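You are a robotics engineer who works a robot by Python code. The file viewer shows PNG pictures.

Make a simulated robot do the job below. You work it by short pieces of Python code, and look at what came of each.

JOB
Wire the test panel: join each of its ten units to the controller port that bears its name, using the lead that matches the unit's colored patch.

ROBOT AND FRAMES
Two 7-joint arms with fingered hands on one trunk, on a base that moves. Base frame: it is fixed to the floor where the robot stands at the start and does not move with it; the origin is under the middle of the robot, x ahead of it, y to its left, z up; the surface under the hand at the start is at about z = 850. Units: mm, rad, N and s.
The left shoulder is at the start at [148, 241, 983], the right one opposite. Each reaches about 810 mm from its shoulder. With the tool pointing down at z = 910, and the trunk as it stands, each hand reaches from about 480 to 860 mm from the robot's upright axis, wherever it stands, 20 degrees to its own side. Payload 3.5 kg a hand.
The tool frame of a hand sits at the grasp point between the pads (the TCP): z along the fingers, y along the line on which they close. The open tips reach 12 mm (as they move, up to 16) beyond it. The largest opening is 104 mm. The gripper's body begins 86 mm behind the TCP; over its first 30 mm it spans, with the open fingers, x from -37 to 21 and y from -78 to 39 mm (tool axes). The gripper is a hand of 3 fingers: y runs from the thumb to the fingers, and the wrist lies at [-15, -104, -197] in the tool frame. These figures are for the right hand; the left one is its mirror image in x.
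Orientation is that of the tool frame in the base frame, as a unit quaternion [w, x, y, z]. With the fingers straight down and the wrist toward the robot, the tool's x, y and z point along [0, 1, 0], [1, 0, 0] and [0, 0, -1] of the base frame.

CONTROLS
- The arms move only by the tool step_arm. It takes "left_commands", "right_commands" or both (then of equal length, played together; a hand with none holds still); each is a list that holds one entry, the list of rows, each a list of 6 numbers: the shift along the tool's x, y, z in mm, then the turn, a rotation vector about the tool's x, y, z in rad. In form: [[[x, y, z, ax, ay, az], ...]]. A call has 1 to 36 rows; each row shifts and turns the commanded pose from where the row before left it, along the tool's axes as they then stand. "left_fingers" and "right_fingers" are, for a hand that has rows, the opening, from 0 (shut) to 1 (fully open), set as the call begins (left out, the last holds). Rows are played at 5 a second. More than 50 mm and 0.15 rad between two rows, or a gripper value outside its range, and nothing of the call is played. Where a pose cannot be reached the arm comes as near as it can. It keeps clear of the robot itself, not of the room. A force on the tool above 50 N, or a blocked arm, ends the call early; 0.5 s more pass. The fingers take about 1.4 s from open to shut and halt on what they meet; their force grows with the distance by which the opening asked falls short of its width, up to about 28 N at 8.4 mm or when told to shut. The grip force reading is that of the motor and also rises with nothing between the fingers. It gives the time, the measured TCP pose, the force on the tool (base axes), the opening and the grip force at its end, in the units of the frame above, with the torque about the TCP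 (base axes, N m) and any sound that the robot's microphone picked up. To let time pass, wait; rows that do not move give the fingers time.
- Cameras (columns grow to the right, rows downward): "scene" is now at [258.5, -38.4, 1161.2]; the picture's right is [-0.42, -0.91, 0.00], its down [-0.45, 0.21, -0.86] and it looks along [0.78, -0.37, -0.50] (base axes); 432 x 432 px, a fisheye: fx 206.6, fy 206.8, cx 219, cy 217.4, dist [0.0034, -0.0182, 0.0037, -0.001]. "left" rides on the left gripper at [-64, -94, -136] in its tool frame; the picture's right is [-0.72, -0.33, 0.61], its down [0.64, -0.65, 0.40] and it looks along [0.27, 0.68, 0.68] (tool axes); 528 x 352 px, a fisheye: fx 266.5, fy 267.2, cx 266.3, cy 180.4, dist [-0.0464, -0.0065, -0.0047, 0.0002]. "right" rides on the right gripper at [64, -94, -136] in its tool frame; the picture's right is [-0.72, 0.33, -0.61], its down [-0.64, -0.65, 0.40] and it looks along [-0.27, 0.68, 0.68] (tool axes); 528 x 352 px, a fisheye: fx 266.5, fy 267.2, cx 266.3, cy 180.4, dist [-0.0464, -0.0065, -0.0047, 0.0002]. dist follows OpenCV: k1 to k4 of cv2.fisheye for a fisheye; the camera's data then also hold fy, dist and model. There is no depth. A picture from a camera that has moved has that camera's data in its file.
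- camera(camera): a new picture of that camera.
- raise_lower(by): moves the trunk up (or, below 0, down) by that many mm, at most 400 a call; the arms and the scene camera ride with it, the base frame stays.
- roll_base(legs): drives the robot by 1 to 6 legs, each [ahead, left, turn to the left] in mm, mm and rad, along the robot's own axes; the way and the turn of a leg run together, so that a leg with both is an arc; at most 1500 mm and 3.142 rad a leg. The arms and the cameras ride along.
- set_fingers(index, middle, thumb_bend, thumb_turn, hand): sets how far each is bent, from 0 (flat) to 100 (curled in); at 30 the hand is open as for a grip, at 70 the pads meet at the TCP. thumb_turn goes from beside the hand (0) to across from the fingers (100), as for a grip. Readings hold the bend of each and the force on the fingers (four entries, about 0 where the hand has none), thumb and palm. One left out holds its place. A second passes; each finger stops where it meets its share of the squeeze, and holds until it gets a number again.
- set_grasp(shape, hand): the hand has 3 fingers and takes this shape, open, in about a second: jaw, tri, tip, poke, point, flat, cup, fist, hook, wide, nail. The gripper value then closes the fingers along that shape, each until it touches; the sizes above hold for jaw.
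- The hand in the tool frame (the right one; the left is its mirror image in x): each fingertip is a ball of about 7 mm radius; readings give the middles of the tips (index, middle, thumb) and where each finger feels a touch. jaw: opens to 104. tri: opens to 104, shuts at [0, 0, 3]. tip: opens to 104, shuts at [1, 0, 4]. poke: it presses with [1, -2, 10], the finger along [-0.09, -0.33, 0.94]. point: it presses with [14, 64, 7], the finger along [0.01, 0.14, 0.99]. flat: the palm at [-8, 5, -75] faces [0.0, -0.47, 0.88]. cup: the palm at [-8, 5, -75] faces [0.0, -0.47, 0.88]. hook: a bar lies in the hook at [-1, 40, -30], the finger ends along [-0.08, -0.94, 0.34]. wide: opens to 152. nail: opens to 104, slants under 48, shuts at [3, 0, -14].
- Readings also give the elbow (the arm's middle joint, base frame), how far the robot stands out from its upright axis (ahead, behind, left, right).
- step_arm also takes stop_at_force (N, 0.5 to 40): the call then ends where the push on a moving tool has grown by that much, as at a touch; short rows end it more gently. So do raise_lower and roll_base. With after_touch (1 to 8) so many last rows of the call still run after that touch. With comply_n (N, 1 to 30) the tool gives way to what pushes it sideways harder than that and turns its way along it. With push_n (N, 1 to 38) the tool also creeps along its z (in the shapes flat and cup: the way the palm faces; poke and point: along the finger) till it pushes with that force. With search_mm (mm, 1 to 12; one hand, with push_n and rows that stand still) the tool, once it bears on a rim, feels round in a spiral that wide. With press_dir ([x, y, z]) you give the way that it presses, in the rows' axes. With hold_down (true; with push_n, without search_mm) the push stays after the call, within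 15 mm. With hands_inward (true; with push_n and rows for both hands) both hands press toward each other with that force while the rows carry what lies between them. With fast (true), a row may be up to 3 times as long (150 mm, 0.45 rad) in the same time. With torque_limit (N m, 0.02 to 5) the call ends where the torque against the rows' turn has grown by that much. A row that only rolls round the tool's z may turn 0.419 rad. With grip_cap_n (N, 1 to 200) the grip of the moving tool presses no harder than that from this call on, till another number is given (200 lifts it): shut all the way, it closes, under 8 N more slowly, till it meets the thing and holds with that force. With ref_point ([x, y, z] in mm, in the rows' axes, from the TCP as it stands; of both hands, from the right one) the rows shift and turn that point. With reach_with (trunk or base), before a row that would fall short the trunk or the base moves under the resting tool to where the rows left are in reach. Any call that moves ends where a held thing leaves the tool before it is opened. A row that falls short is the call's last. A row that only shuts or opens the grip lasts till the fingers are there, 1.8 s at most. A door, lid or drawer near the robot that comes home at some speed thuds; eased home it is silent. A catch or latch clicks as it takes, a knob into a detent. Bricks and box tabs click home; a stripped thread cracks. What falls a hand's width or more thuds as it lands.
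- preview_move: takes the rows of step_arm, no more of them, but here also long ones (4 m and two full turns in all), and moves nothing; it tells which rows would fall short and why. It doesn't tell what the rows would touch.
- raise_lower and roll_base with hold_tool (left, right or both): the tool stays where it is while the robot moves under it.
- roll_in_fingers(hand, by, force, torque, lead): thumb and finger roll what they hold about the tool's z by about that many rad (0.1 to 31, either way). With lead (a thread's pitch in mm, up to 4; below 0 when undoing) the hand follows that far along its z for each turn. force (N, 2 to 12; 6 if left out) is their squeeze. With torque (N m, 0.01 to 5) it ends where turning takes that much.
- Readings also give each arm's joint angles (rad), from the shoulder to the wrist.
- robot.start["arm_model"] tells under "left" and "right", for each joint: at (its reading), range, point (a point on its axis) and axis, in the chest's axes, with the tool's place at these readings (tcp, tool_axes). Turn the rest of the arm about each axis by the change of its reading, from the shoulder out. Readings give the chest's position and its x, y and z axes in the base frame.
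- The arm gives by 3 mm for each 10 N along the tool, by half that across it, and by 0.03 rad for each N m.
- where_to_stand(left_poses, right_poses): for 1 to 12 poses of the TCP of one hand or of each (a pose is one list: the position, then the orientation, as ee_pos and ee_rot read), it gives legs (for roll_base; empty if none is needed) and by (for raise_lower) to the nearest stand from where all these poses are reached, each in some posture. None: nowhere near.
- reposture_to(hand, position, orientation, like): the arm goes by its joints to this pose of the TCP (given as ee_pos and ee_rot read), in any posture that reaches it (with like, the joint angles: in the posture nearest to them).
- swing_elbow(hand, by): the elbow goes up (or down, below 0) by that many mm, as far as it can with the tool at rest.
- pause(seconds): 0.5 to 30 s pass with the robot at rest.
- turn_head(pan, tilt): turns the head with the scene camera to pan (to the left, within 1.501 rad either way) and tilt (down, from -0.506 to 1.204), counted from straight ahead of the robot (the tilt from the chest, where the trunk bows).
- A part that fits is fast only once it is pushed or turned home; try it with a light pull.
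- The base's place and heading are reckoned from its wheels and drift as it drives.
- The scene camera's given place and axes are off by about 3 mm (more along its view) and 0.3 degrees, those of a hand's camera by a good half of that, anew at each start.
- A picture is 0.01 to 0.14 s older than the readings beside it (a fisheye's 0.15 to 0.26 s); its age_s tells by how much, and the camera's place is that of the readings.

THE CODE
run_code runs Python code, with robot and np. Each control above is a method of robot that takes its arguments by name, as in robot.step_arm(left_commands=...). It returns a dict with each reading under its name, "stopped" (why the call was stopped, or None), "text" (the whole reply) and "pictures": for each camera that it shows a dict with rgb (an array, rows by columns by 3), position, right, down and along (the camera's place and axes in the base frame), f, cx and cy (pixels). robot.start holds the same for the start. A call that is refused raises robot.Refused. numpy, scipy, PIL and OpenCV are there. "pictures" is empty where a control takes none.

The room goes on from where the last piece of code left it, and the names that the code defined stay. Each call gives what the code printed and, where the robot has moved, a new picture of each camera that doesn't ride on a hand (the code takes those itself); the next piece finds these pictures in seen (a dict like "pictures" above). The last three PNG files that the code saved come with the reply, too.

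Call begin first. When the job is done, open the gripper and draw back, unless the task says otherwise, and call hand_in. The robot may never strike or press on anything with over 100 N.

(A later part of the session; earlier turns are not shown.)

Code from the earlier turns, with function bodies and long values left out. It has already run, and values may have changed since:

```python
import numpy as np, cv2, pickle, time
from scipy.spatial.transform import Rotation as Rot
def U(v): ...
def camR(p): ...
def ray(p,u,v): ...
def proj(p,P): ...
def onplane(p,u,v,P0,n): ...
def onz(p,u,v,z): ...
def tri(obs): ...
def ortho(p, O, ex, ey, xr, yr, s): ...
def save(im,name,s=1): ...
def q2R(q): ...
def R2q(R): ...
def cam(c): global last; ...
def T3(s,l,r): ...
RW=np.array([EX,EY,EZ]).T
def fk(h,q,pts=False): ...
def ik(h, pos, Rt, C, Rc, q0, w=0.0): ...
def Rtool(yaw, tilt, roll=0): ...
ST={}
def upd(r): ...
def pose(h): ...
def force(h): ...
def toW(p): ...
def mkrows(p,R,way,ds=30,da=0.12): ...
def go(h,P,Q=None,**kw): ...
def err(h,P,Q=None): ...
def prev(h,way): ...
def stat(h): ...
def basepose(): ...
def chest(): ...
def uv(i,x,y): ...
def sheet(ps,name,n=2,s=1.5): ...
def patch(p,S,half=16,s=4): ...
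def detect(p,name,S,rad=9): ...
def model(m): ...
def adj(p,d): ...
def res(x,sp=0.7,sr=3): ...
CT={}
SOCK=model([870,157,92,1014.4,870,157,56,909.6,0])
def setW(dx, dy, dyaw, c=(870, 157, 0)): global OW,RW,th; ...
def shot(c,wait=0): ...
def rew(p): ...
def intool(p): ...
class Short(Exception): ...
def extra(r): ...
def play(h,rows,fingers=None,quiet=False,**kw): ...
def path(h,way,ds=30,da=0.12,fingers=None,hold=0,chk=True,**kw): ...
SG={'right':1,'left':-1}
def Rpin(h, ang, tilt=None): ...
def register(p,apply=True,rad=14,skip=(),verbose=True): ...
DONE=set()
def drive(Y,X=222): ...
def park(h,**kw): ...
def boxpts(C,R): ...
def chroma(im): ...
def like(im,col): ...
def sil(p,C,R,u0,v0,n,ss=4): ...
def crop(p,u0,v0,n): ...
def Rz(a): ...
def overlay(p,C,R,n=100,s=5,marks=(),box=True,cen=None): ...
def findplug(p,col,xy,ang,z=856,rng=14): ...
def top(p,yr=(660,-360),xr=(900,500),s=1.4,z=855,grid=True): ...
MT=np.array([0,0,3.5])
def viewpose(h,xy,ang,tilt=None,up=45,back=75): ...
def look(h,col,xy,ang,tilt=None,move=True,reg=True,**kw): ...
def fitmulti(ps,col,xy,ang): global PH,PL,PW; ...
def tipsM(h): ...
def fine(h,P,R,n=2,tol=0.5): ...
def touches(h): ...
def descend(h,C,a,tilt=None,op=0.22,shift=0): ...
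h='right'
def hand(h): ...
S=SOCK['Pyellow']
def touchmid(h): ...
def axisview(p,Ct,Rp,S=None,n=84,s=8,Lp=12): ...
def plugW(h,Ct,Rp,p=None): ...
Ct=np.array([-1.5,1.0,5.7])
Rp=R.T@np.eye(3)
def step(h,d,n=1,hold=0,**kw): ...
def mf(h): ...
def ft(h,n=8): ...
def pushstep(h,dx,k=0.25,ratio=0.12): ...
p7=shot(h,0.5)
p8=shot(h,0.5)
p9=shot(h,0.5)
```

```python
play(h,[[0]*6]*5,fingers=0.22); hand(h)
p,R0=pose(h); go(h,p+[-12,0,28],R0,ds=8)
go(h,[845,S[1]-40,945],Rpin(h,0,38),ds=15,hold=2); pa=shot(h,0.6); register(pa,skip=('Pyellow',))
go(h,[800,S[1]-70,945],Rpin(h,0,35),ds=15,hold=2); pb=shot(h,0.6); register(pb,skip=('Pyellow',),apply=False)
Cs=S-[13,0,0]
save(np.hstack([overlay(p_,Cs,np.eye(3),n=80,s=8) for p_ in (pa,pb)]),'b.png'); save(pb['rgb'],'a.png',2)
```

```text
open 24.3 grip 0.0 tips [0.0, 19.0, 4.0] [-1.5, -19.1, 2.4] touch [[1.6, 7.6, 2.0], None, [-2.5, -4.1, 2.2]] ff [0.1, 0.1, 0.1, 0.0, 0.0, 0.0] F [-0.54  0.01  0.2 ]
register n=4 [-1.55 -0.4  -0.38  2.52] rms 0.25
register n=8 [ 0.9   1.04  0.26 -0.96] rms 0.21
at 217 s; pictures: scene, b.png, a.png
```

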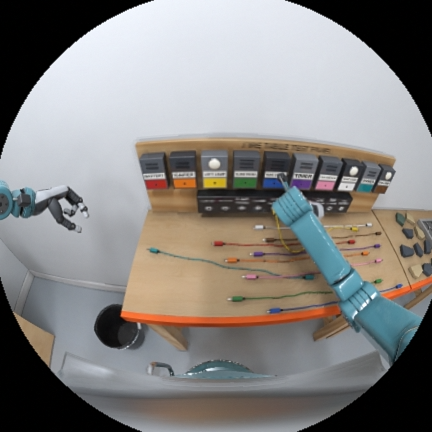

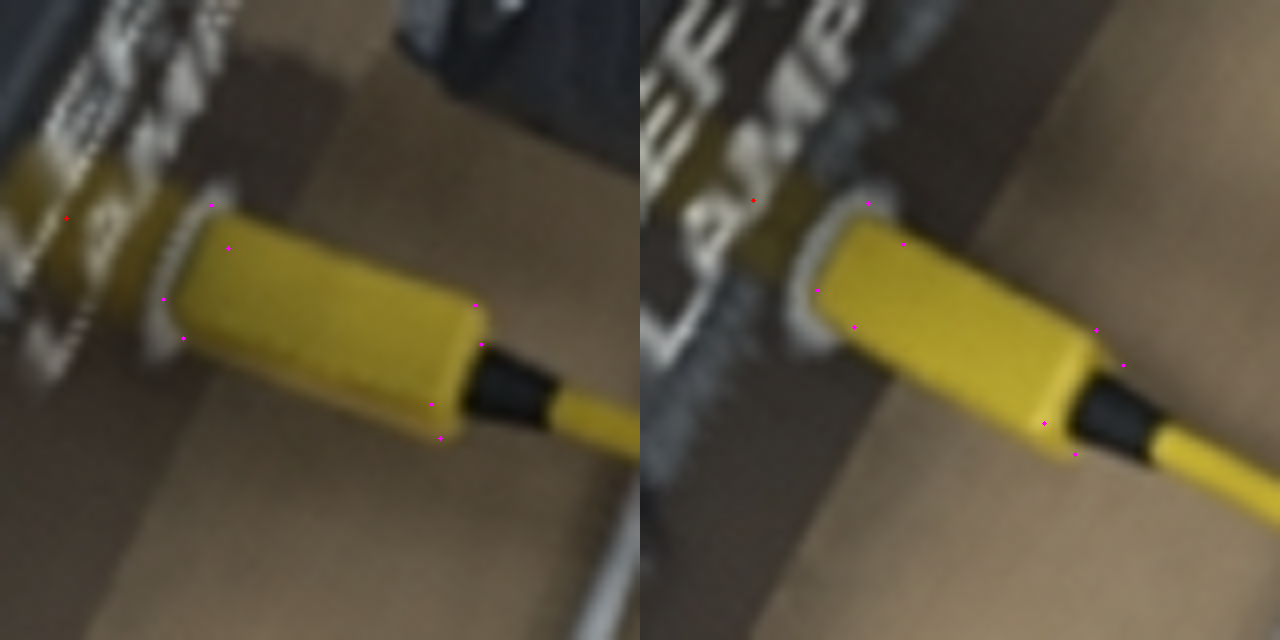

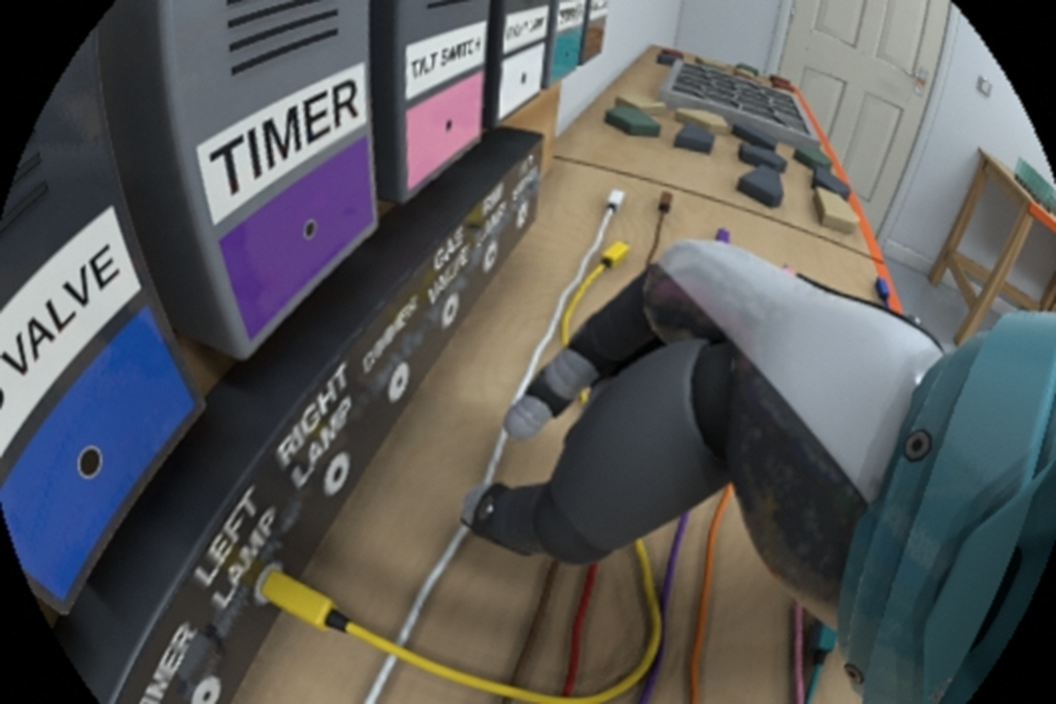

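```python
DONE.add('Pyellow')
path(h,[([780,100,1010],Rpin(h,20,35)),([700,20,1080],Rtool(0,25))])
s_=shot('scene',0.5); save(top(s_),'t.png'); save(s_['rgb'][120:340,100:420],'a.png',4)
```

```text
at 221 s; pictures: scene, t.png, a.png
```

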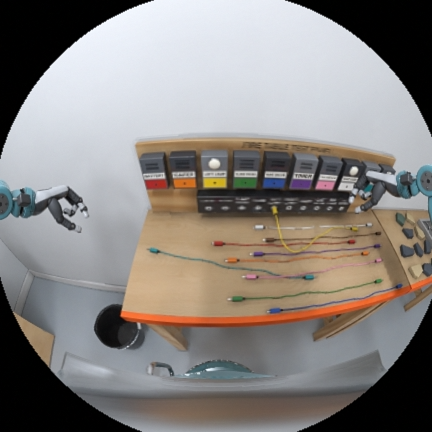

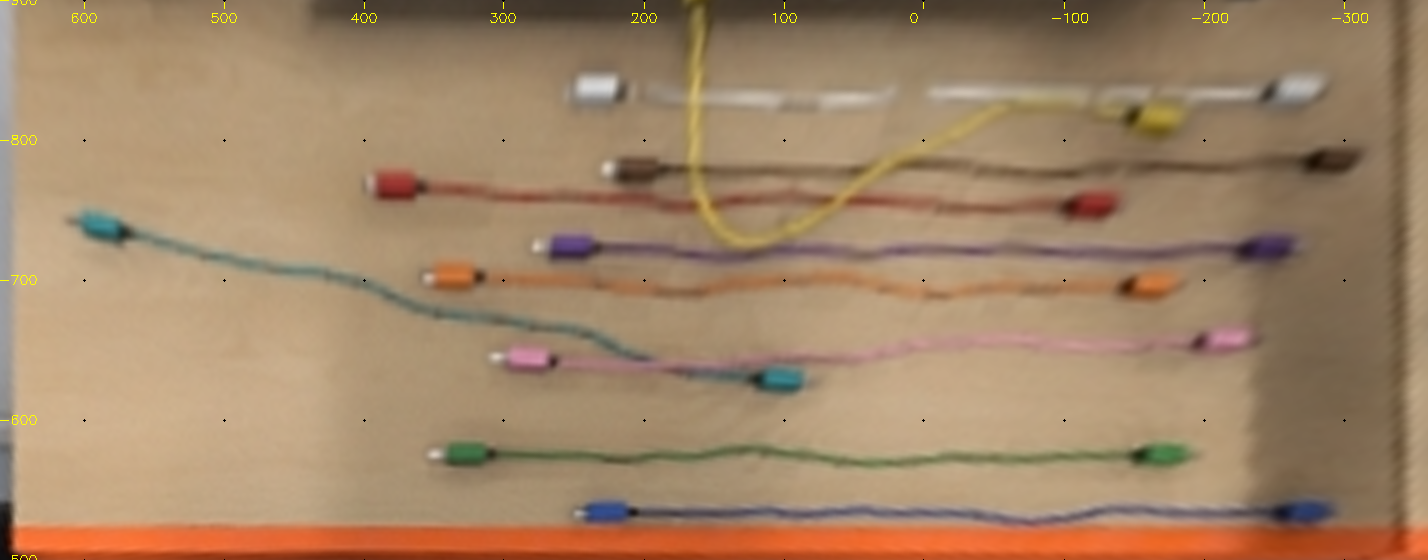

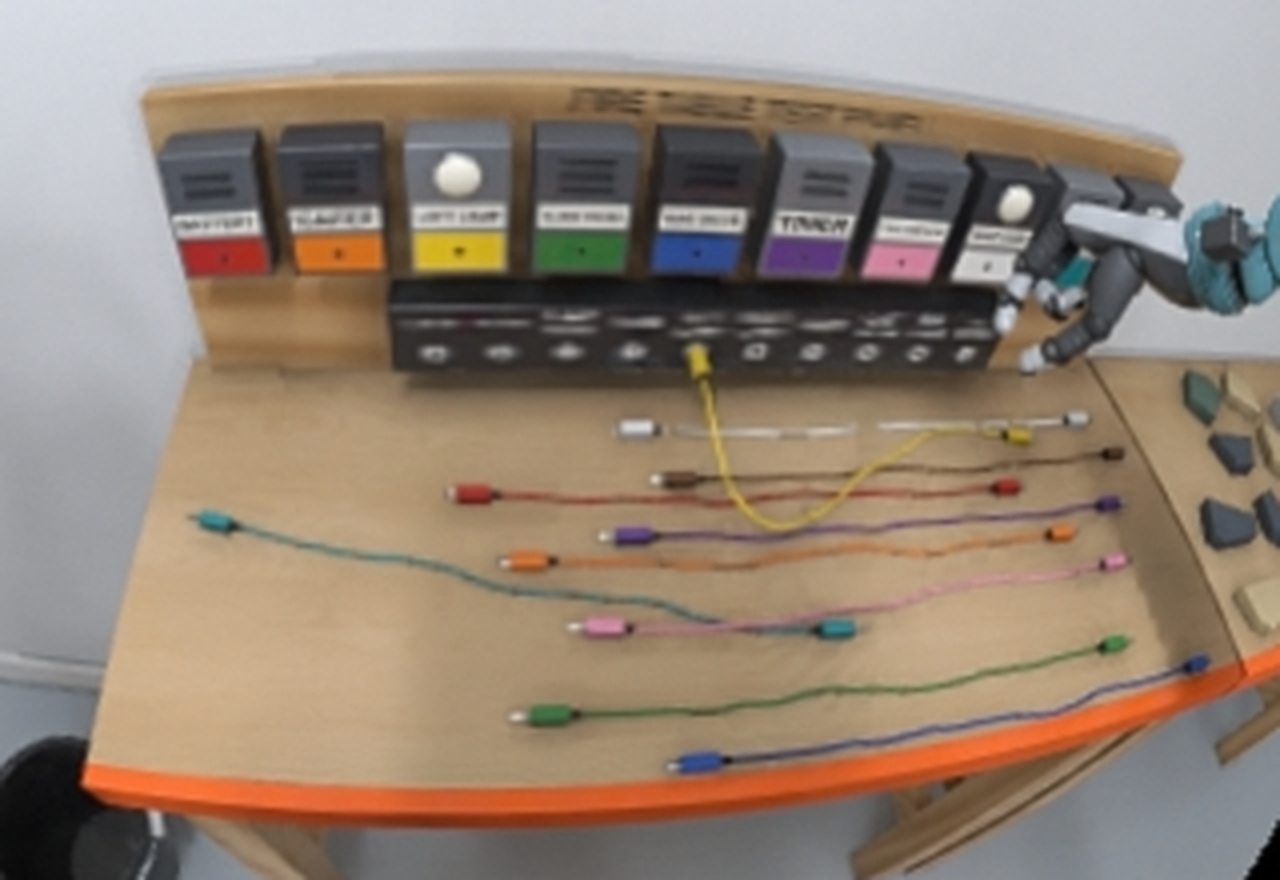

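```python
upd(robot.turn_head(pan=0.9,tilt=0.8)); s2=shot('scene',0.6); upd(robot.turn_head(pan=0,tilt=0.8))
save(top(s2,yr=(2000,0),xr=(1200,-600),s=0.4,z=0,grid=False),'t.png'); save(s2['rgb'],'a.png',2)
for uv in [(50,365),(120,335),(185,348)]: print(onz(s_,*uv,0))
```

```text
[ 169.69 1660.88    0.  ]
[ 589.37 1060.11    0.  ]
[552.41 593.97   0.  ]
at 225 s; pictures: scene, t.png, a.png
```

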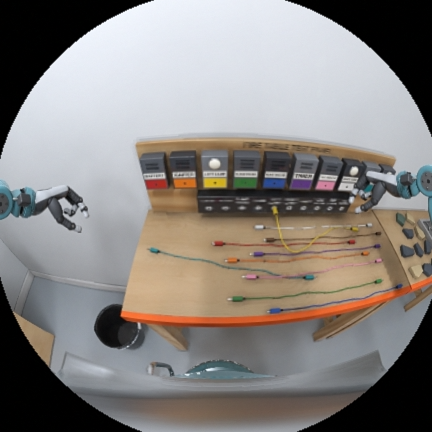

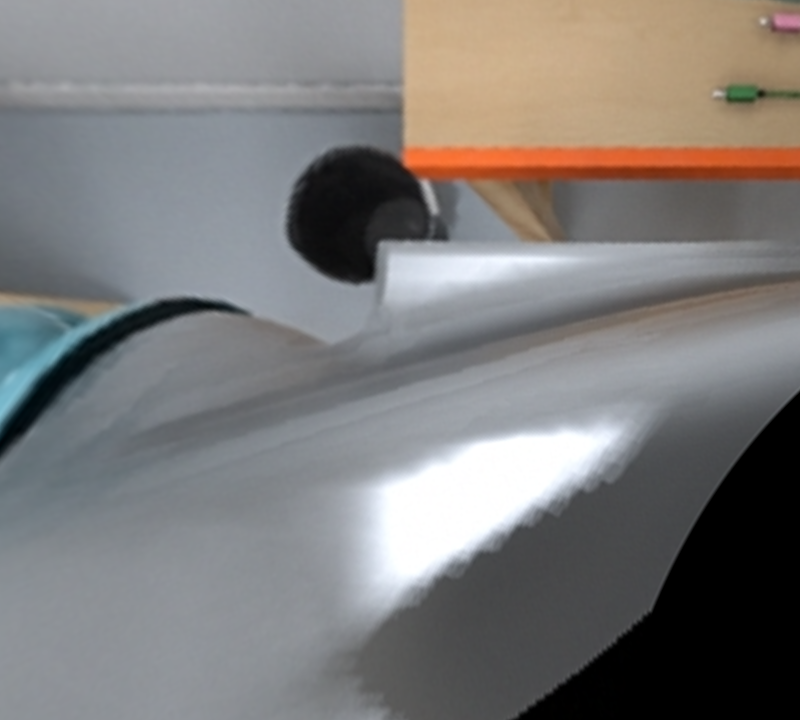

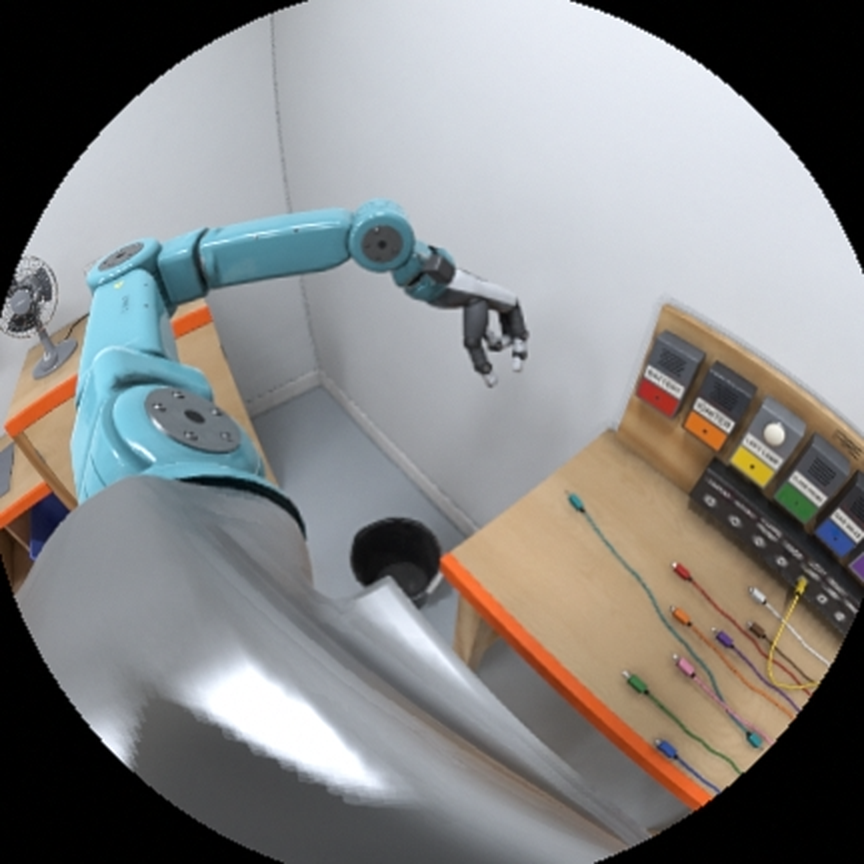

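```python
print(onz(s_,218,360,250),onz(s_,218,360,400),basepose())
lib11=r'''
HELD={}
def shortplay(h,rows,**kw): return play(h,rows,quiet=True,**kw)
def descend(h,C,a,tilt=None,op=0.2,shift=0):
    R=Rpin(h,a,tilt); d=Rz(a)[:,0]
    T=np.array([C[0],C[1],859.3])+shift*d-R@MT
    go(h,T+[0,0,22],R,ds=20,hold=2,fingers=op)
    fine(h,T+[0,0,11],R)
    p,R0=pose(h)
    rows=[list(R0.T@[0,0,-2.])+[0,0,0]]*4+[list(R0.T@[0,0,-1.])+[0,0,0]]*7
    r=shortplay(h,rows,stop_at_force=2.0)
    p,R0=pose(h); M=p+R0@tipsM(h); print('down: M-want',M-(T+R@MT),'F',force(h),'touch',ST.get(h+'_touch'),'stopped' if r['stopped'] else 'NOT STOPPED')
    return M[2]-859.3
def grasp(h,col,C,a,tilt=None,shift=0,lift=(0,0,30)):
    step(h,[0,0,-0.7],hold=1)
    shortplay(h,[[0]*6]*7,fingers=0.0,grip_cap_n=8)
    shortplay(h,[[0]*6]*4,fingers=0.0,grip_cap_n=200); hand(h)
    p,R0=pose(h); R=Rpin(h,a,tilt); Rp=R.T@Rz(a)
    go(h,p+lift,R0,ds=7,hold=2); 
    ys=[]
    for i in range(3):
        upd(robot.pause(seconds=0.5)); t=touchmid(h)
        if t is not None: ys.append(t)
    hand(h)
    if not ys: print('NOTHING HELD'); return shot(h)
    Ct=MT-shift*Rp[:,0]-2.9*Rp[:,2]; Ct[1]=np.mean(ys,0)[1]
    HELD[h]=dict(col=col,Ct=Ct,Rp=Rp); print('Ct',Ct,'touchmid',np.mean(ys,0))
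    return shot(h)
def hview(p,S=None,**kw):
    H=HELD[p['cam']]; return axisview(p,H['Ct'],H['Rp'],S,**kw)
def rel(h,S,p=None):
    H=HELD[h]; return plugW(h,H['Ct'],H['Rp'],p)[0]-S
def Rins(h,roll=0): return Rot.from_euler('x',roll,degrees=True).as_matrix()@HELD[h]['Rp'].T
def before(h,S,d,roll=0): R=Rins(h,roll); return S-[d,0,0]-R@HELD[h]['Ct'],R
def preinsert(h,name,d=34,roll=0):
    S=SOCK[name]
    T,R=before(h,S,d+22,roll); go(h,T,R,ds=12,da=0.08,hold=2)
    p=shot(h,0.6); register(p,verbose=False); register(p)
    T,R=before(h,S,d,roll); go(h,T,R,ds=8,hold=2); fine(h,T,R,1)
    p=shot(h,0.6); register(p); e=rel(h,S,p); print('rel cam',e,'arm',rel(h,S))
    return p
def insert(h,name,p,dy=0,dz=0,fmax=17):
    S=SOCK[name]; e=(2*rel(h,S,p)+rel(h,S))/3
    step(h,[0,-e[1]+dy,-e[2]+dz],hold=1)
    n=int(-e[0]-18); r=step(h,[n,0,0],n,stop_at_force=3,quiet=True)
    upd(robot.pause(seconds=0.5)); x0=rel(h,S)[0]; print('touch' if r['stopped'] else 'no touch',rel(h,S),mf(h))
    return push(h,name,fmax,x0)
def push(h,name,fmax=17,x0=None,nmax=30):
    S=SOCK[name]; log=[]; hi=0
    for i in range(nmax):
        F=mf(h); f=-F[0]
        pushstep(h,1.3 if f<9 else (0.8 if f<fmax-2 else 0.25)); F=mf(h); e=rel(h,S); log.append('%.1f:%.0f'%(e[0],-F[0]))
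        if -F[0]>7.5 and e[0]<-22.3 and x0 is not None and e[0]-x0<1.2: print('BLOCKED at the mouth?'); break
        if np.hypot(F[1],F[2])>7: print('SIDE FORCE'); break
        if -F[0]>fmax-1.5: hi+=1
        if hi>=4 or -F[0]>fmax+2: break
    print(' '.join(log)); print('end',rel(h,S),mf(h),'touchmid',touchmid(h))
    upd(robot.pause(seconds=1.0))
    return shot(h)
def unload(h):
    for i in range(8):
        F=mf(h)
        if F[0]>-3.5: break
        pushstep(h,max(-2.5,0.22*F[0]))
def release(h,name,view=True):
    S=SOCK[name]; unload(h)
    shortplay(h,[[0]*6]*5,fingers=0.22); DONE.add(name); col=HELD.pop(h)['col']
    p,R0=pose(h); go(h,p+[-12,0,30],R0,ds=8,stop_at_force=4)
    if not view: return
    go(h,[835,S[1]-SG[h]*40,S[2]+38],Rpin(h,0,38),ds=15,hold=2); pa=shot(h,0.6); register(pa)
    return pa
def seatview(p,name,n=76,s=7): return overlay(p,SOCK[name]-[13,0,0],np.eye(3),n=n,s=s)
def hs(ims):
    H=max(i.shape[0] for i in ims); return np.hstack([np.pad(i,((0,H-i.shape[0]),(0,0),(0,0))) for i in ims])
'''
exec(lib11)
park('right')
drive(730)
h='right'
P,R=viewpose(h,(767,378),90); go(h,P+[0,0,90],R)
p,C,a=look(h,'red',(767,378),90); stat(h)
save(hs([p['rgb'],overlay(p,C,Rz(a),n=70)]),'a.png',1.5)
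```

```text
[455.44 382.53 250.  ] [443.42 381.98 400.  ] (np.float64(225.41911295536488), np.float64(378.59535943496263), np.float64(-0.013262270353811279))
base [222.   729.22  -0.02]  
register n=7 [ 2.07  0.89  0.11 -1.97] rms 0.05
red [762.08 378.26 855.3 ] ang 86.1 q 0.47
right p [762.57 302.11 901.5 ] z [-0.    0.71 -0.71] F [ 0.15 -0.69  0.4 ] open 24.2 grip 0.1 q [ 0.65  0.74 -0.04  0.91  1.58 -1.24 -0.31] elb [ 411.7   281.98 1054.7 ]
at 232 s; pictures: scene, a.png
```

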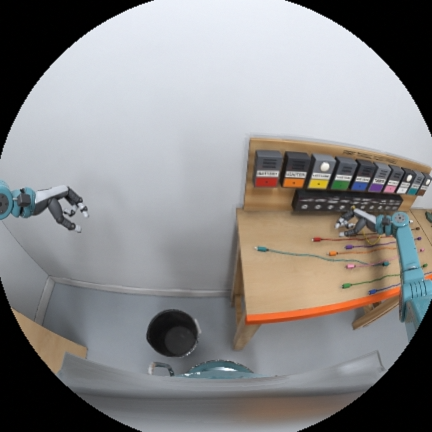

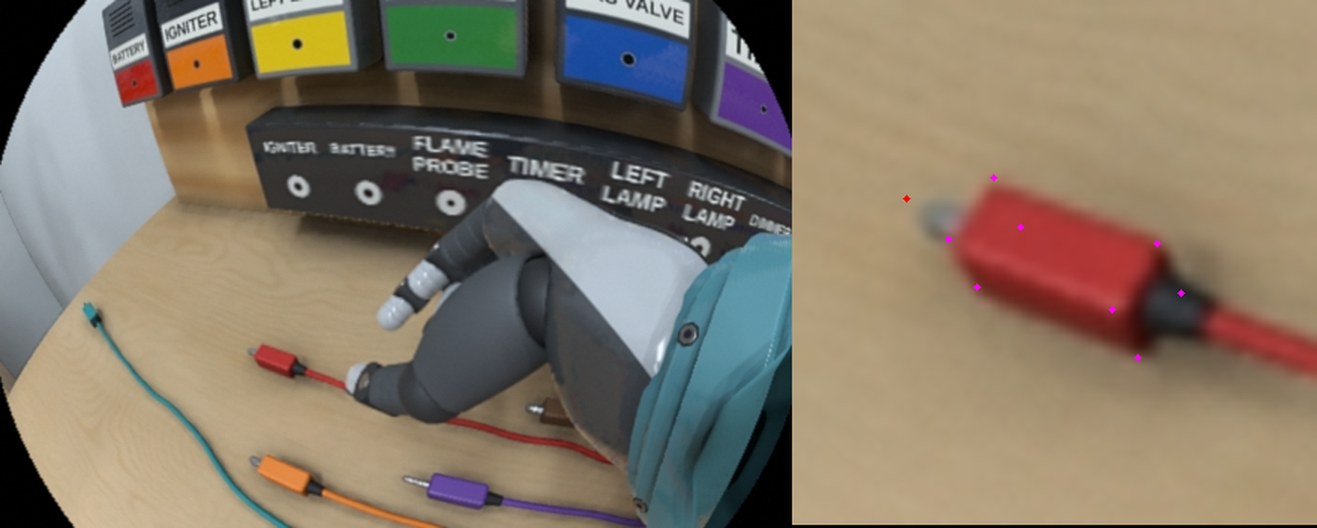

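```python
lib12=r'''
DIM=[26.,10.6,1.5]
_dirs=np.array([U([a,b,c]) for a in(-1,0,1) for b in(-1,0,1) for c in(-1,0,1) if (a,b,c)!=(0,0,0)])
def rpts(C,R,dim=None):
    L,W,r=DIM if dim is None else dim
    cs=np.array([[a*(L/2-r),b*(W/2-r),c*(W/2-r)] for a in(-1,1) for b in(-1,1) for c in(-1,1)])
    return C+(cs[:,None,:]+r*_dirs[None]).reshape(-1,3)@R.T
def rsil(p,C,R,u0,v0,n,dim=None,blur=0.9,ss=6):
    uv=(proj(p,rpts(C,R,dim))-[u0,v0]+0.5)*ss-0.5
    hull=cv2.convexHull(np.round(uv*64).astype(np.int32)); m=np.zeros((n*ss,n*ss),np.uint8)
    cv2.fillConvexPoly(m,hull,255,cv2.LINE_AA,6)
    return cv2.GaussianBlur(cv2.resize(m,(n,n),interpolation=cv2.INTER_AREA)/255.,(0,0),blur)
def alpha(im,m):
    ch=chroma(im); inn=m>0.95; out=(cv2.dilate((m>0.1).astype(np.uint8),np.ones((13,13)))>0)&~(cv2.dilate((m>0.1).astype(np.uint8),np.ones((5,5)))>0)
    c=np.median(ch[inn],0); bg=np.median(ch[out],0); d=c-bg
    t=((ch-bg)@d)/(d@d); perp=np.linalg.norm(ch-bg-t[...,None]*d,axis=-1)/np.linalg.norm(d)
    L=np.clip((t-0.1)/0.75,0,1)*np.clip((0.9-perp)/0.4,0,1)
    if np.median(im[inn].min(-1))>120 and np.ptp(c)<0.06: L*=np.clip((im.mean(-1)-60)/30,0,1)
    return L
def refine(p,C,a,dims=False):
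    from scipy.optimize import minimize
    n=70; u,v=proj(p,C); u0,v0=int(u-n/2),int(v-n/2); im=crop(p,u0,v0,n)
    L=alpha(im,rsil(p,C,Rz(a),u0,v0,n))
    def cost(x): return np.sum((rsil(p,np.array([x[0],x[1],C[2]]),Rz(x[2]),u0,v0,n,[x[3],x[4],1.5] if dims else None)-L)**2)
    x=np.r_[C[:2],a,DIM[:2]] if dims else np.r_[C[:2],a]
    for st in (1,0.4):
        x=minimize(cost,x,method='Nelder-Mead',options=dict(initial_simplex=np.vstack([x,x+st*np.diag([1,1,4,1,.5][:len(x)])]),xatol=0.03,fatol=0.02)).x
    if dims: print(x,cost(x))
    return np.array([x[0],x[1],C[2]]),x[2],cost(x)
'''
exec(lib12)
ims=[]
for col,xy in [('red',(762,378)),('orange',(700,337)),('purple',(722,252))]:
    C_,a_,q=findplug(p,col,xy,90); refine(p,C_,a_,True); C2,a2,c=refine(p,C_,a_); print(col,C_,a_,C2,a2,c); ims.append(overlay(p,C2,Rz(a2),n=70))
save(hs(ims),'a.png',1.4)
```

```text
[762.1  378.91  90.32  24.28  11.2 ] 71.2983179215288
red [762.12 378.31 855.3 ] 85.58529417583469 [762.06 378.82 855.3 ] 89.5995257967403 75.24864892077062
[697.98 337.62  90.72  25.65  12.25] 66.15916075664174
orange [697.89 337.41 855.3 ] 89.98503972410414 [698.09 337.75 855.3 ] 91.79685814035193 94.35182684509678
[718.51 253.06  90.31  28.72  11.26] 73.89020640692098
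purple [718.45 253.17 855.3 ] 90.21866963842747 [718.54 253.2  855.3 ] 90.52230171966121 112.04109965537756
at 232 s; pictures: a.png
```

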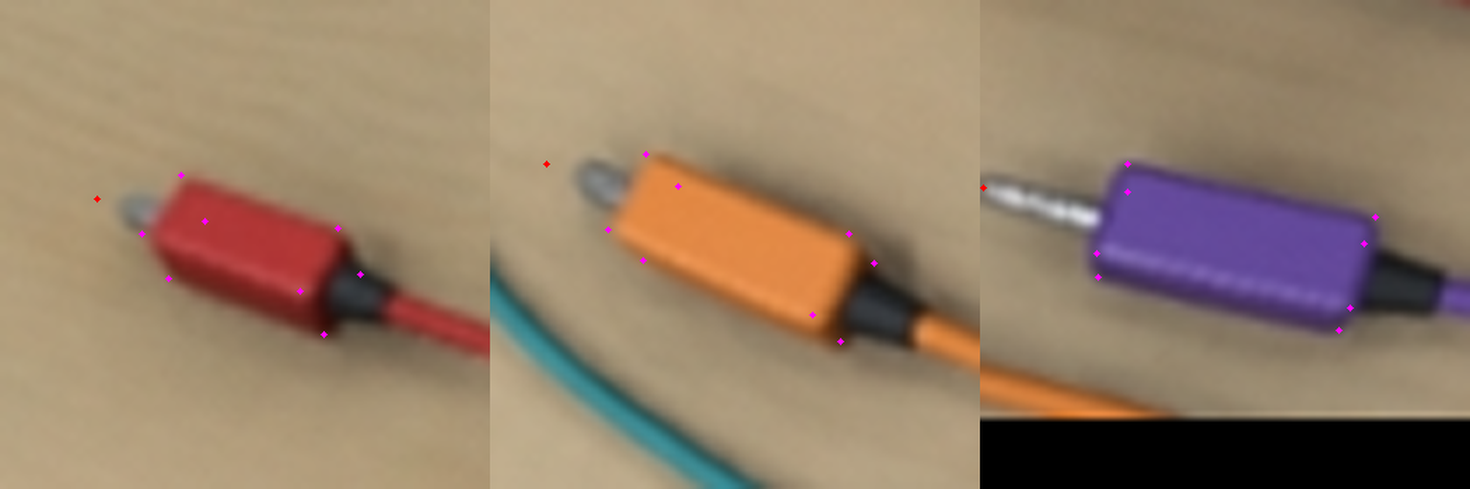

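```python
lib13=r'''
LEN={'yellow':25.}
def refine(p,C,a):
    from scipy.optimize import minimize
    n=70; u,v=proj(p,C); u0,v0=int(u-n/2),int(v-n/2); im=crop(p,u0,v0,n)
    L=alpha(im,rsil(p,C,Rz(a),u0,v0,n))
    def cost(x): return np.sum((rsil(p,np.array([x[0],x[1],C[2]]),Rz(x[2]),u0,v0,n,[x[3],x[4],1.5])-L)**2)+0.3*(x[3]-26)**2+2*(x[4]-11.5)**2
    x=np.r_[C[:2],a,26,11.5]
    for st in (1,0.4):
        x=minimize(cost,x,method='Nelder-Mead',options=dict(initial_simplex=np.vstack([x,x+st*np.diag([1,1,4,1,.5])]),xatol=0.03,fatol=0.02)).x
    return np.array([x[0],x[1],C[2]]),x[2],x[3:],cost(x)
def look(h,col,xy,ang,tilt=None,move=True,reg=True,**kw):
    if move:
        P,R=viewpose(h,xy,ang,tilt,**kw); go(h,P,R,hold=2,ds=20)
    p=shot(h,0.5)
    if reg: register(p)
    C,a,q=findplug(p,col,xy,ang,z=855.8); C,a,d,c=refine(p,C,a); print(col,C,'ang %.1f q %.2f'%(a,q),d,'cost %.0f'%c)
    return p,C,a
def lookview(p,C,a,name='a.png'): save(hs([p['rgb'],overlay(p,C,Rz(a),n=70)]),name,1.4)
'''
exec(lib13)
p,C,a=look(h,'red',(762,378),90,move=False)
dz=descend(h,C,a)
assert abs(dz)<2
p1=grasp(h,'red',C,a)
save(hview(p1,n=84,s=7),'b.png')
```

```text
register n=5 [ 0.06 -0.09  0.06  0.37] rms 0.04
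red [761.73 378.53 855.8 ] ang 89.8 q 0.46 [24.65 11.21] cost 71
down: M-want [ 0.96 -2.41  0.5 ] F [0.41 0.05 0.5 ] touch [None, None, [-5.3, -19.3, 12.4]] stopped
open 4.8 grip 12.3 tips [1.3, 7.1, 3.8] [1.3, -13.8, 3.1] touch [[1.6, 3.1, 4.6], None, [0.7, -8.9, 3.6]] ff [12.2, 0.0, 0.0, 0.1, 13.2, 0.1] F [-0.04  0.09  1.5 ]
open 4.7 grip 12.8 tips [0.7, 7.2, 5.7] [1.3, -13.8, 3.1] touch [[0.4, 3.3, 4.7], None, [1.9, -9.7, 3.7]] ff [12.2, 0.0, 0.0, 0.0, 12.2, 0.0] F [-0.01 -0.54 -0.1 ]
Ct [-2.05 -3.02  5.55] touchmid [ 0.77 -3.02  3.53]
at 245 s; pictures: scene, b.png
```

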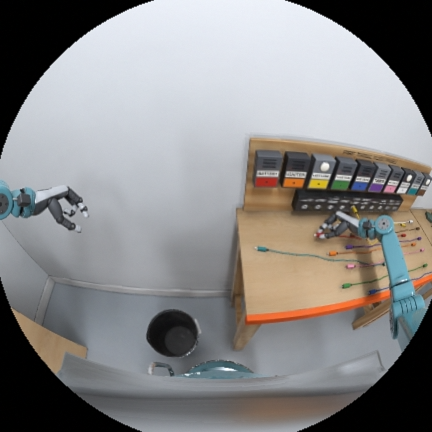

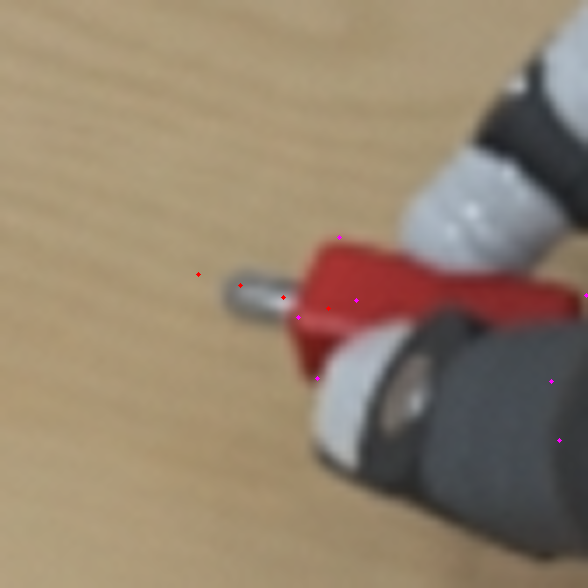

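```python
lib14=r'''
def pinoff(p,apply=True,ls=(17.5,21.5),gain=1.0):
    h=p['cam']; H=HELD[h]; q=intool(p); Ct,Rp=H['Ct'],H['Rp']
    v=U(Ct+Rp[:,0]*20-q['position']); n=U(np.cross(v,Rp[:,0])); n*=np.sign(n[1])*-1
    im=ortho(q,Ct,Rp[:,0],n,ls,(-7,7),5).astype(float).mean(1)
    bg=np.linspace(im[:6].mean(0),im[-6:].mean(0),len(im))
    d=np.linalg.norm(chroma(im)-chroma(bg),axis=1)*600+np.abs(im.mean(1)-bg.mean(1))*0.3
    w=np.clip((d/d.max()-0.3)/0.35,0,1); t=-7+np.arange(len(im))/5; o=(w*t).sum()/w.sum()
    print('pin offset %.2f width %.1f'%(o,w.sum()/5))
    if apply and abs(o)<3.5: H['Ct']=Ct+gain*o*n
    return o
def shiftpin(h,o):
    H=HELD[h]; Ct,Rp=H['Ct'],H['Rp']; v=U(Ct+Rp[:,0]*20-CT[h]['position']); n=U(np.cross(v,Rp[:,0])); n*=np.sign(n[1])*-1; H['Ct']=Ct+o*n
'''
exec(lib14)
pinoff(p1); print(HELD[h]['Ct'])
R=Rpin(h,90)
path(h,[([760,450,895],R),([760,690,905],R)],ds=20,stop_at_force=3.5); hand(h)
p2=shot(h,0.5); s_=shot('scene'); save(top(s_),'t.png')
save(hs([hview(p1,n=70,s=6),hview(p2,n=70,s=6)]),'b.png')
```

```text
pin offset 0.45 width 4.6
[-2.22 -3.39  5.72]
open 4.7 grip 12.6 tips [1.0, 7.5, 5.7] [1.3, -13.8, 3.1] touch [[0.3, 4.6, 3.8], None, [0.9, -8.2, 2.2]] ff [12.7, 0.1, 0.1, 0.0, 12.8, 0.0] F [0.25 0.2  1.  ]
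at 258 s; pictures: scene, t.png, b.png
```

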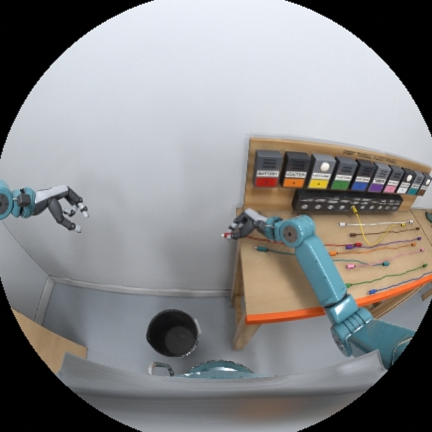

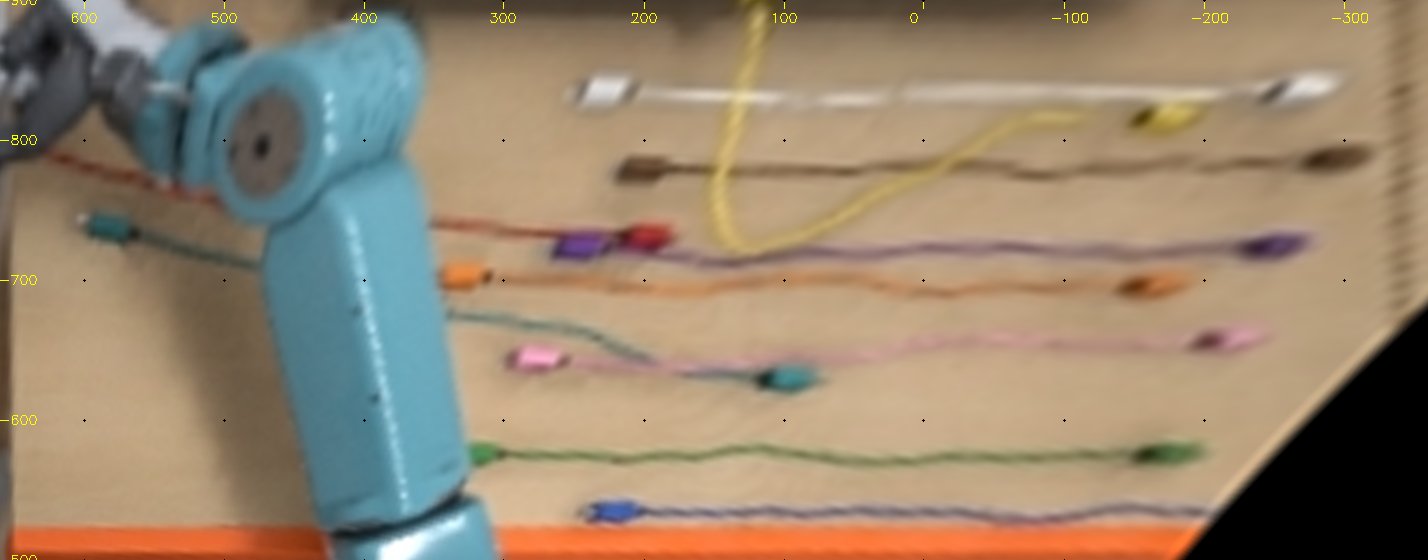

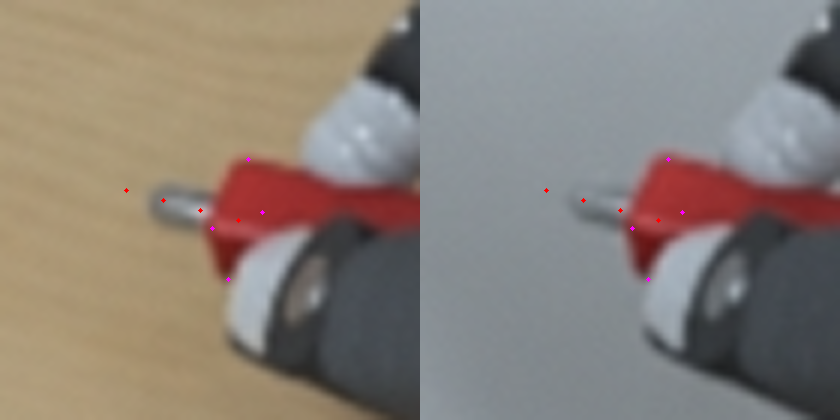

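```python
way=[([810,650,1010],R),([815,700,1100],R),([815,770,1100],R)]
print(prev(h,way))
path(h,way,ds=20,stop_at_force=3.5); hand(h); stat(h)
s_=shot('scene',0.5); save(top(s_),'t.png')
```

```text
every row is in reach
right fingertips at the last pose, as now bent (base frame): [[1041.0, 427.0, 1099.0], [1013.0, 382.0, 1137.0], [1020.0, 433.0, 1100.0]]
open 2.7 grip 12.5 tips [1.0, 7.5, 5.7] [1.3, -13.8, 3.1] touch [[1.4, 2.8, 4.5], None, [1.8, -7.9, 3.7]] ff [12.4, 0.1, 0.0, 0.0, 12.5, 0.1] F [-0.4   0.49 -0.1 ]
right p [ 813.38  772.88 1101.1 ] z [ 0.    0.71 -0.71] F [-0.4   0.49 -0.1 ] open 2.7 grip 12.5 q [ 1.14  0.2  -0.78  1.55  0.77 -1.17  1.18] elb [ 540.6   442.38 1097.5 ]
at 271 s; pictures: scene, t.png
```

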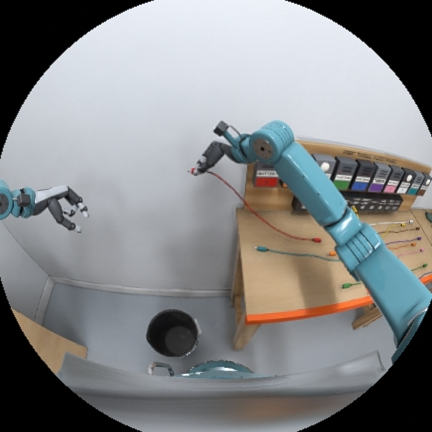

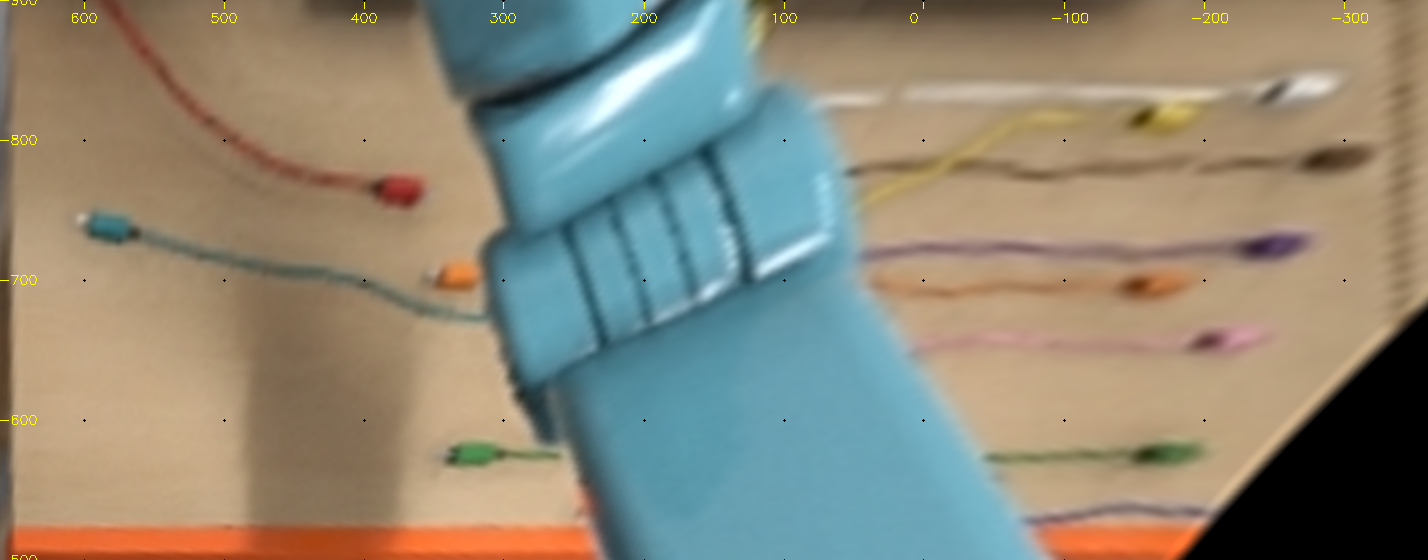

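```python
S=SOCK['Ured']; T,R=before(h,S,75)
way=[([790,690,1080],Rpin(h,55)),(T,R)]
print(prev(h,way))
path(h,way,ds=15,da=0.08); stat(h)
p=preinsert(h,'Ured'); pinoff(p,False); hand(h); stat(h)
save(hs([p['rgb'],hview(p,S,n=70,s=5)]),'a.png',1.6)
```

```text
every row is in reach
right fingertips at the last pose, as now bent (base frame): [[941.0, 232.0, 1018.0], [895.0, 260.0, 1056.0], [947.0, 253.0, 1019.0]]
right p [ 789.84  567.07 1018.  ] z [ 0.71 -0.   -0.71] F [ 0.62 -0.51  0.3 ] open 3.8 grip 12.3 q [ 0.78  0.03 -0.72  1.73 -0.57 -2.01  2.14] elb [ 478.13  490.76 1010.6 ]
register n=4 [ 0.37 -0.05  0.29  0.84] rms 0.12
register n=3 [1.69 0.87 0.05 1.01] rms 0.10
rel cam [-34.2    0.19  -0.47] arm [-34.98   0.16  -0.43]
pin offset -0.40 width 4.9
open 3.0 grip 13.0 tips [1.0, 8.0, 5.8] [0.6, -14.3, 3.2] touch [[0.8, 3.0, 4.2], None, [1.6, -8.9, 2.3]] ff [12.7, 0.0, 0.0, 0.0, 12.6, 0.0] F [-0.34  0.62 -0.6 ]
right p [ 832.58  567.77 1019.6 ] z [ 0.7  -0.   -0.71] F [-0.34  0.62 -0.6 ] open 3.0 grip 13.0 q [ 0.86 -0.01 -0.67  1.53 -0.54 -1.9   2.15] elb [ 494.36  502.81 1027.1 ]
at 280 s; pictures: scene, a.png
```

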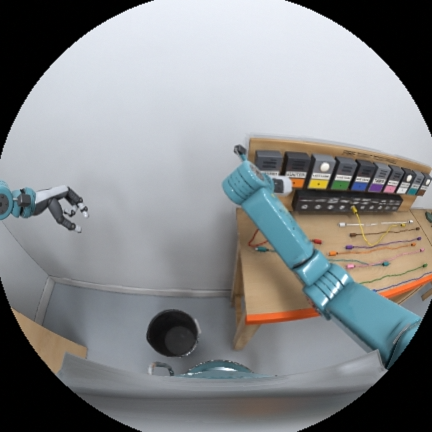

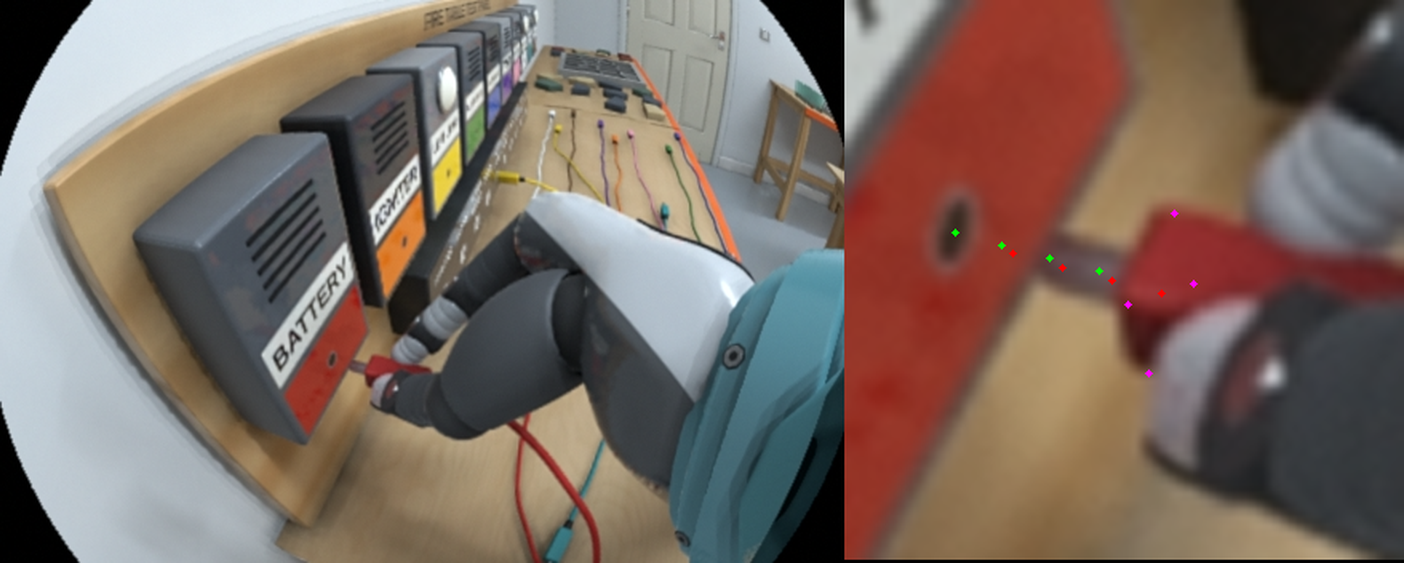

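```python
shiftpin(h,-0.4)
p3=insert(h,'Ured',p); hand(h)
save(hview(p3,S,n=70,s=7),'b.png')
```

```text
touch [-24.31  -0.99  -1.71] [-1.4  -1.25 -0.16]
  > heard: snap
-22.9:2 -22.0:4 -19.6:5 -19.1:7 -19.4:8 -19.7:10 -19.7:11 -15.9:8 -14.2:8 -13.8:10 -14.6:13 -14.6:12 -14.2:15 -14.2:15 -14.4:17 -13.9:17 -14.5:17 -14.5:17
end [-14.54  -0.01   0.68] [-16.55   0.22   3.08] touchmid [-0.55 -2.35  3.5 ]
open 2.5 grip 27.9 tips [1.4, 7.2, 3.9] [-1.2, -13.1, 2.4] touch [[0.6, 4.3, 3.1], None, [-1.7, -7.9, 3.3]] ff [30.7, 0.1, 0.0, 0.0, 31.0, 0.0] F [-16.65   0.27   2.7 ]
at 303 s; pictures: scene, b.png
```

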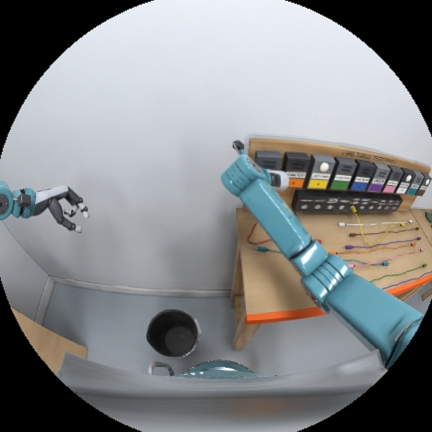

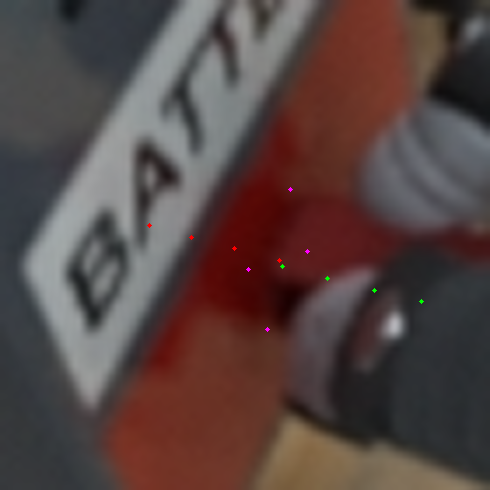

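```python
lib15=r'''
HEARD=[]
def upd(r):
    for k in [k for k in ST if k.endswith('_touch')]: ST.pop(k)
    ST.update({k:v for k,v in r.items() if k not in('pictures',)})
    for l in r['text'].split('\n'):
        if 'heard' in l: HEARD.append((r['time_s'],l)); print('  !!',l,r['time_s'])
    return r
def extra(r):
    ks=[l for l in r['text'].split('\n') if not l.startswith(('left_','right_','time_s','trunk travel','robot x','stands out','chest ','head pan','right joints allow','left joints allow','heard'))]
    return ' | '.join(ks)
'''
exec(lib15)
pa=release(h,'Ured')
path(h,[([780,520,1120],Rpin(h,20,35)),([700,400,1130],Rtool(0,25))]); park(h)
drive(230)
s_=shot('scene',0.5); save(top(s_),'t.png'); save(seatview(pa,'Ured'),'b.png')
```

```text
register: too few 1
  > right hand out of reach, approached as far as the arm can: row 10 (row 10: joint 2, 6 at its end (1 is at the shoulder); short by 8.0 mm and 0.052 rad)
right p [ 734.82  447.93 1123.4 ] z [ 0.25  0.41 -0.88] F [-0.15  0.69 -0.5 ] open 23.2 grip 0.0 q [ 1.06 -0.41  0.61  2.14 -0.41 -2.01 -0.11] elb [ 518.83  588.24 1087.2 ]
Traceback (most recent call last):
  File "code44", line 16, in <module>
    path(h,[([780,520,1120],Rpin(h,20,35)),([700,400,1130],Rtool(0,25))]); park(h)
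    ~~~~^^^^^^^^^^^^^^^^^^^^^^^^^^^^^^^^^^^^^^^^^^^^^^^^^^^^^^^^^^^^^^^^^
Short: None off 60
at 314 s; pictures: scene
```

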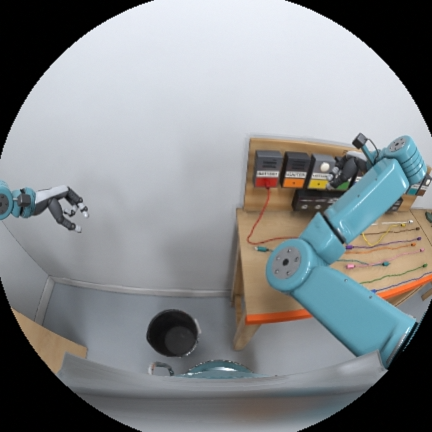

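```python
path(h,[([730,480,1130],Rpin(h,40,40))],chk=False); stat(h)
r=upd(robot.swing_elbow(hand=h,by=100)); print(extra(r)); stat(h)
```

```text
right p [ 729.77  479.36 1129.5 ] z [ 0.48  0.42 -0.77] F [ 0.41  0.05 -0.6 ] open 23.2 grip 0.0 q [ 0.76 -0.23  0.18  2.31 -0.3  -1.98  0.67] elb [ 473.54  544.67 1014.7 ]
right hand out of reach, approached as far as the arm can: row 1
right p [ 728.96  479.8  1129.5 ] z [ 0.48  0.42 -0.77] F [0.8  0.73 0.3 ] open 23.2 grip 0.1 q [ 0.78 -0.31  0.23  2.31 -0.36 -1.95  0.58] elb [ 474.    564.81 1024.5 ]
at 317 s; pictures: scene
```

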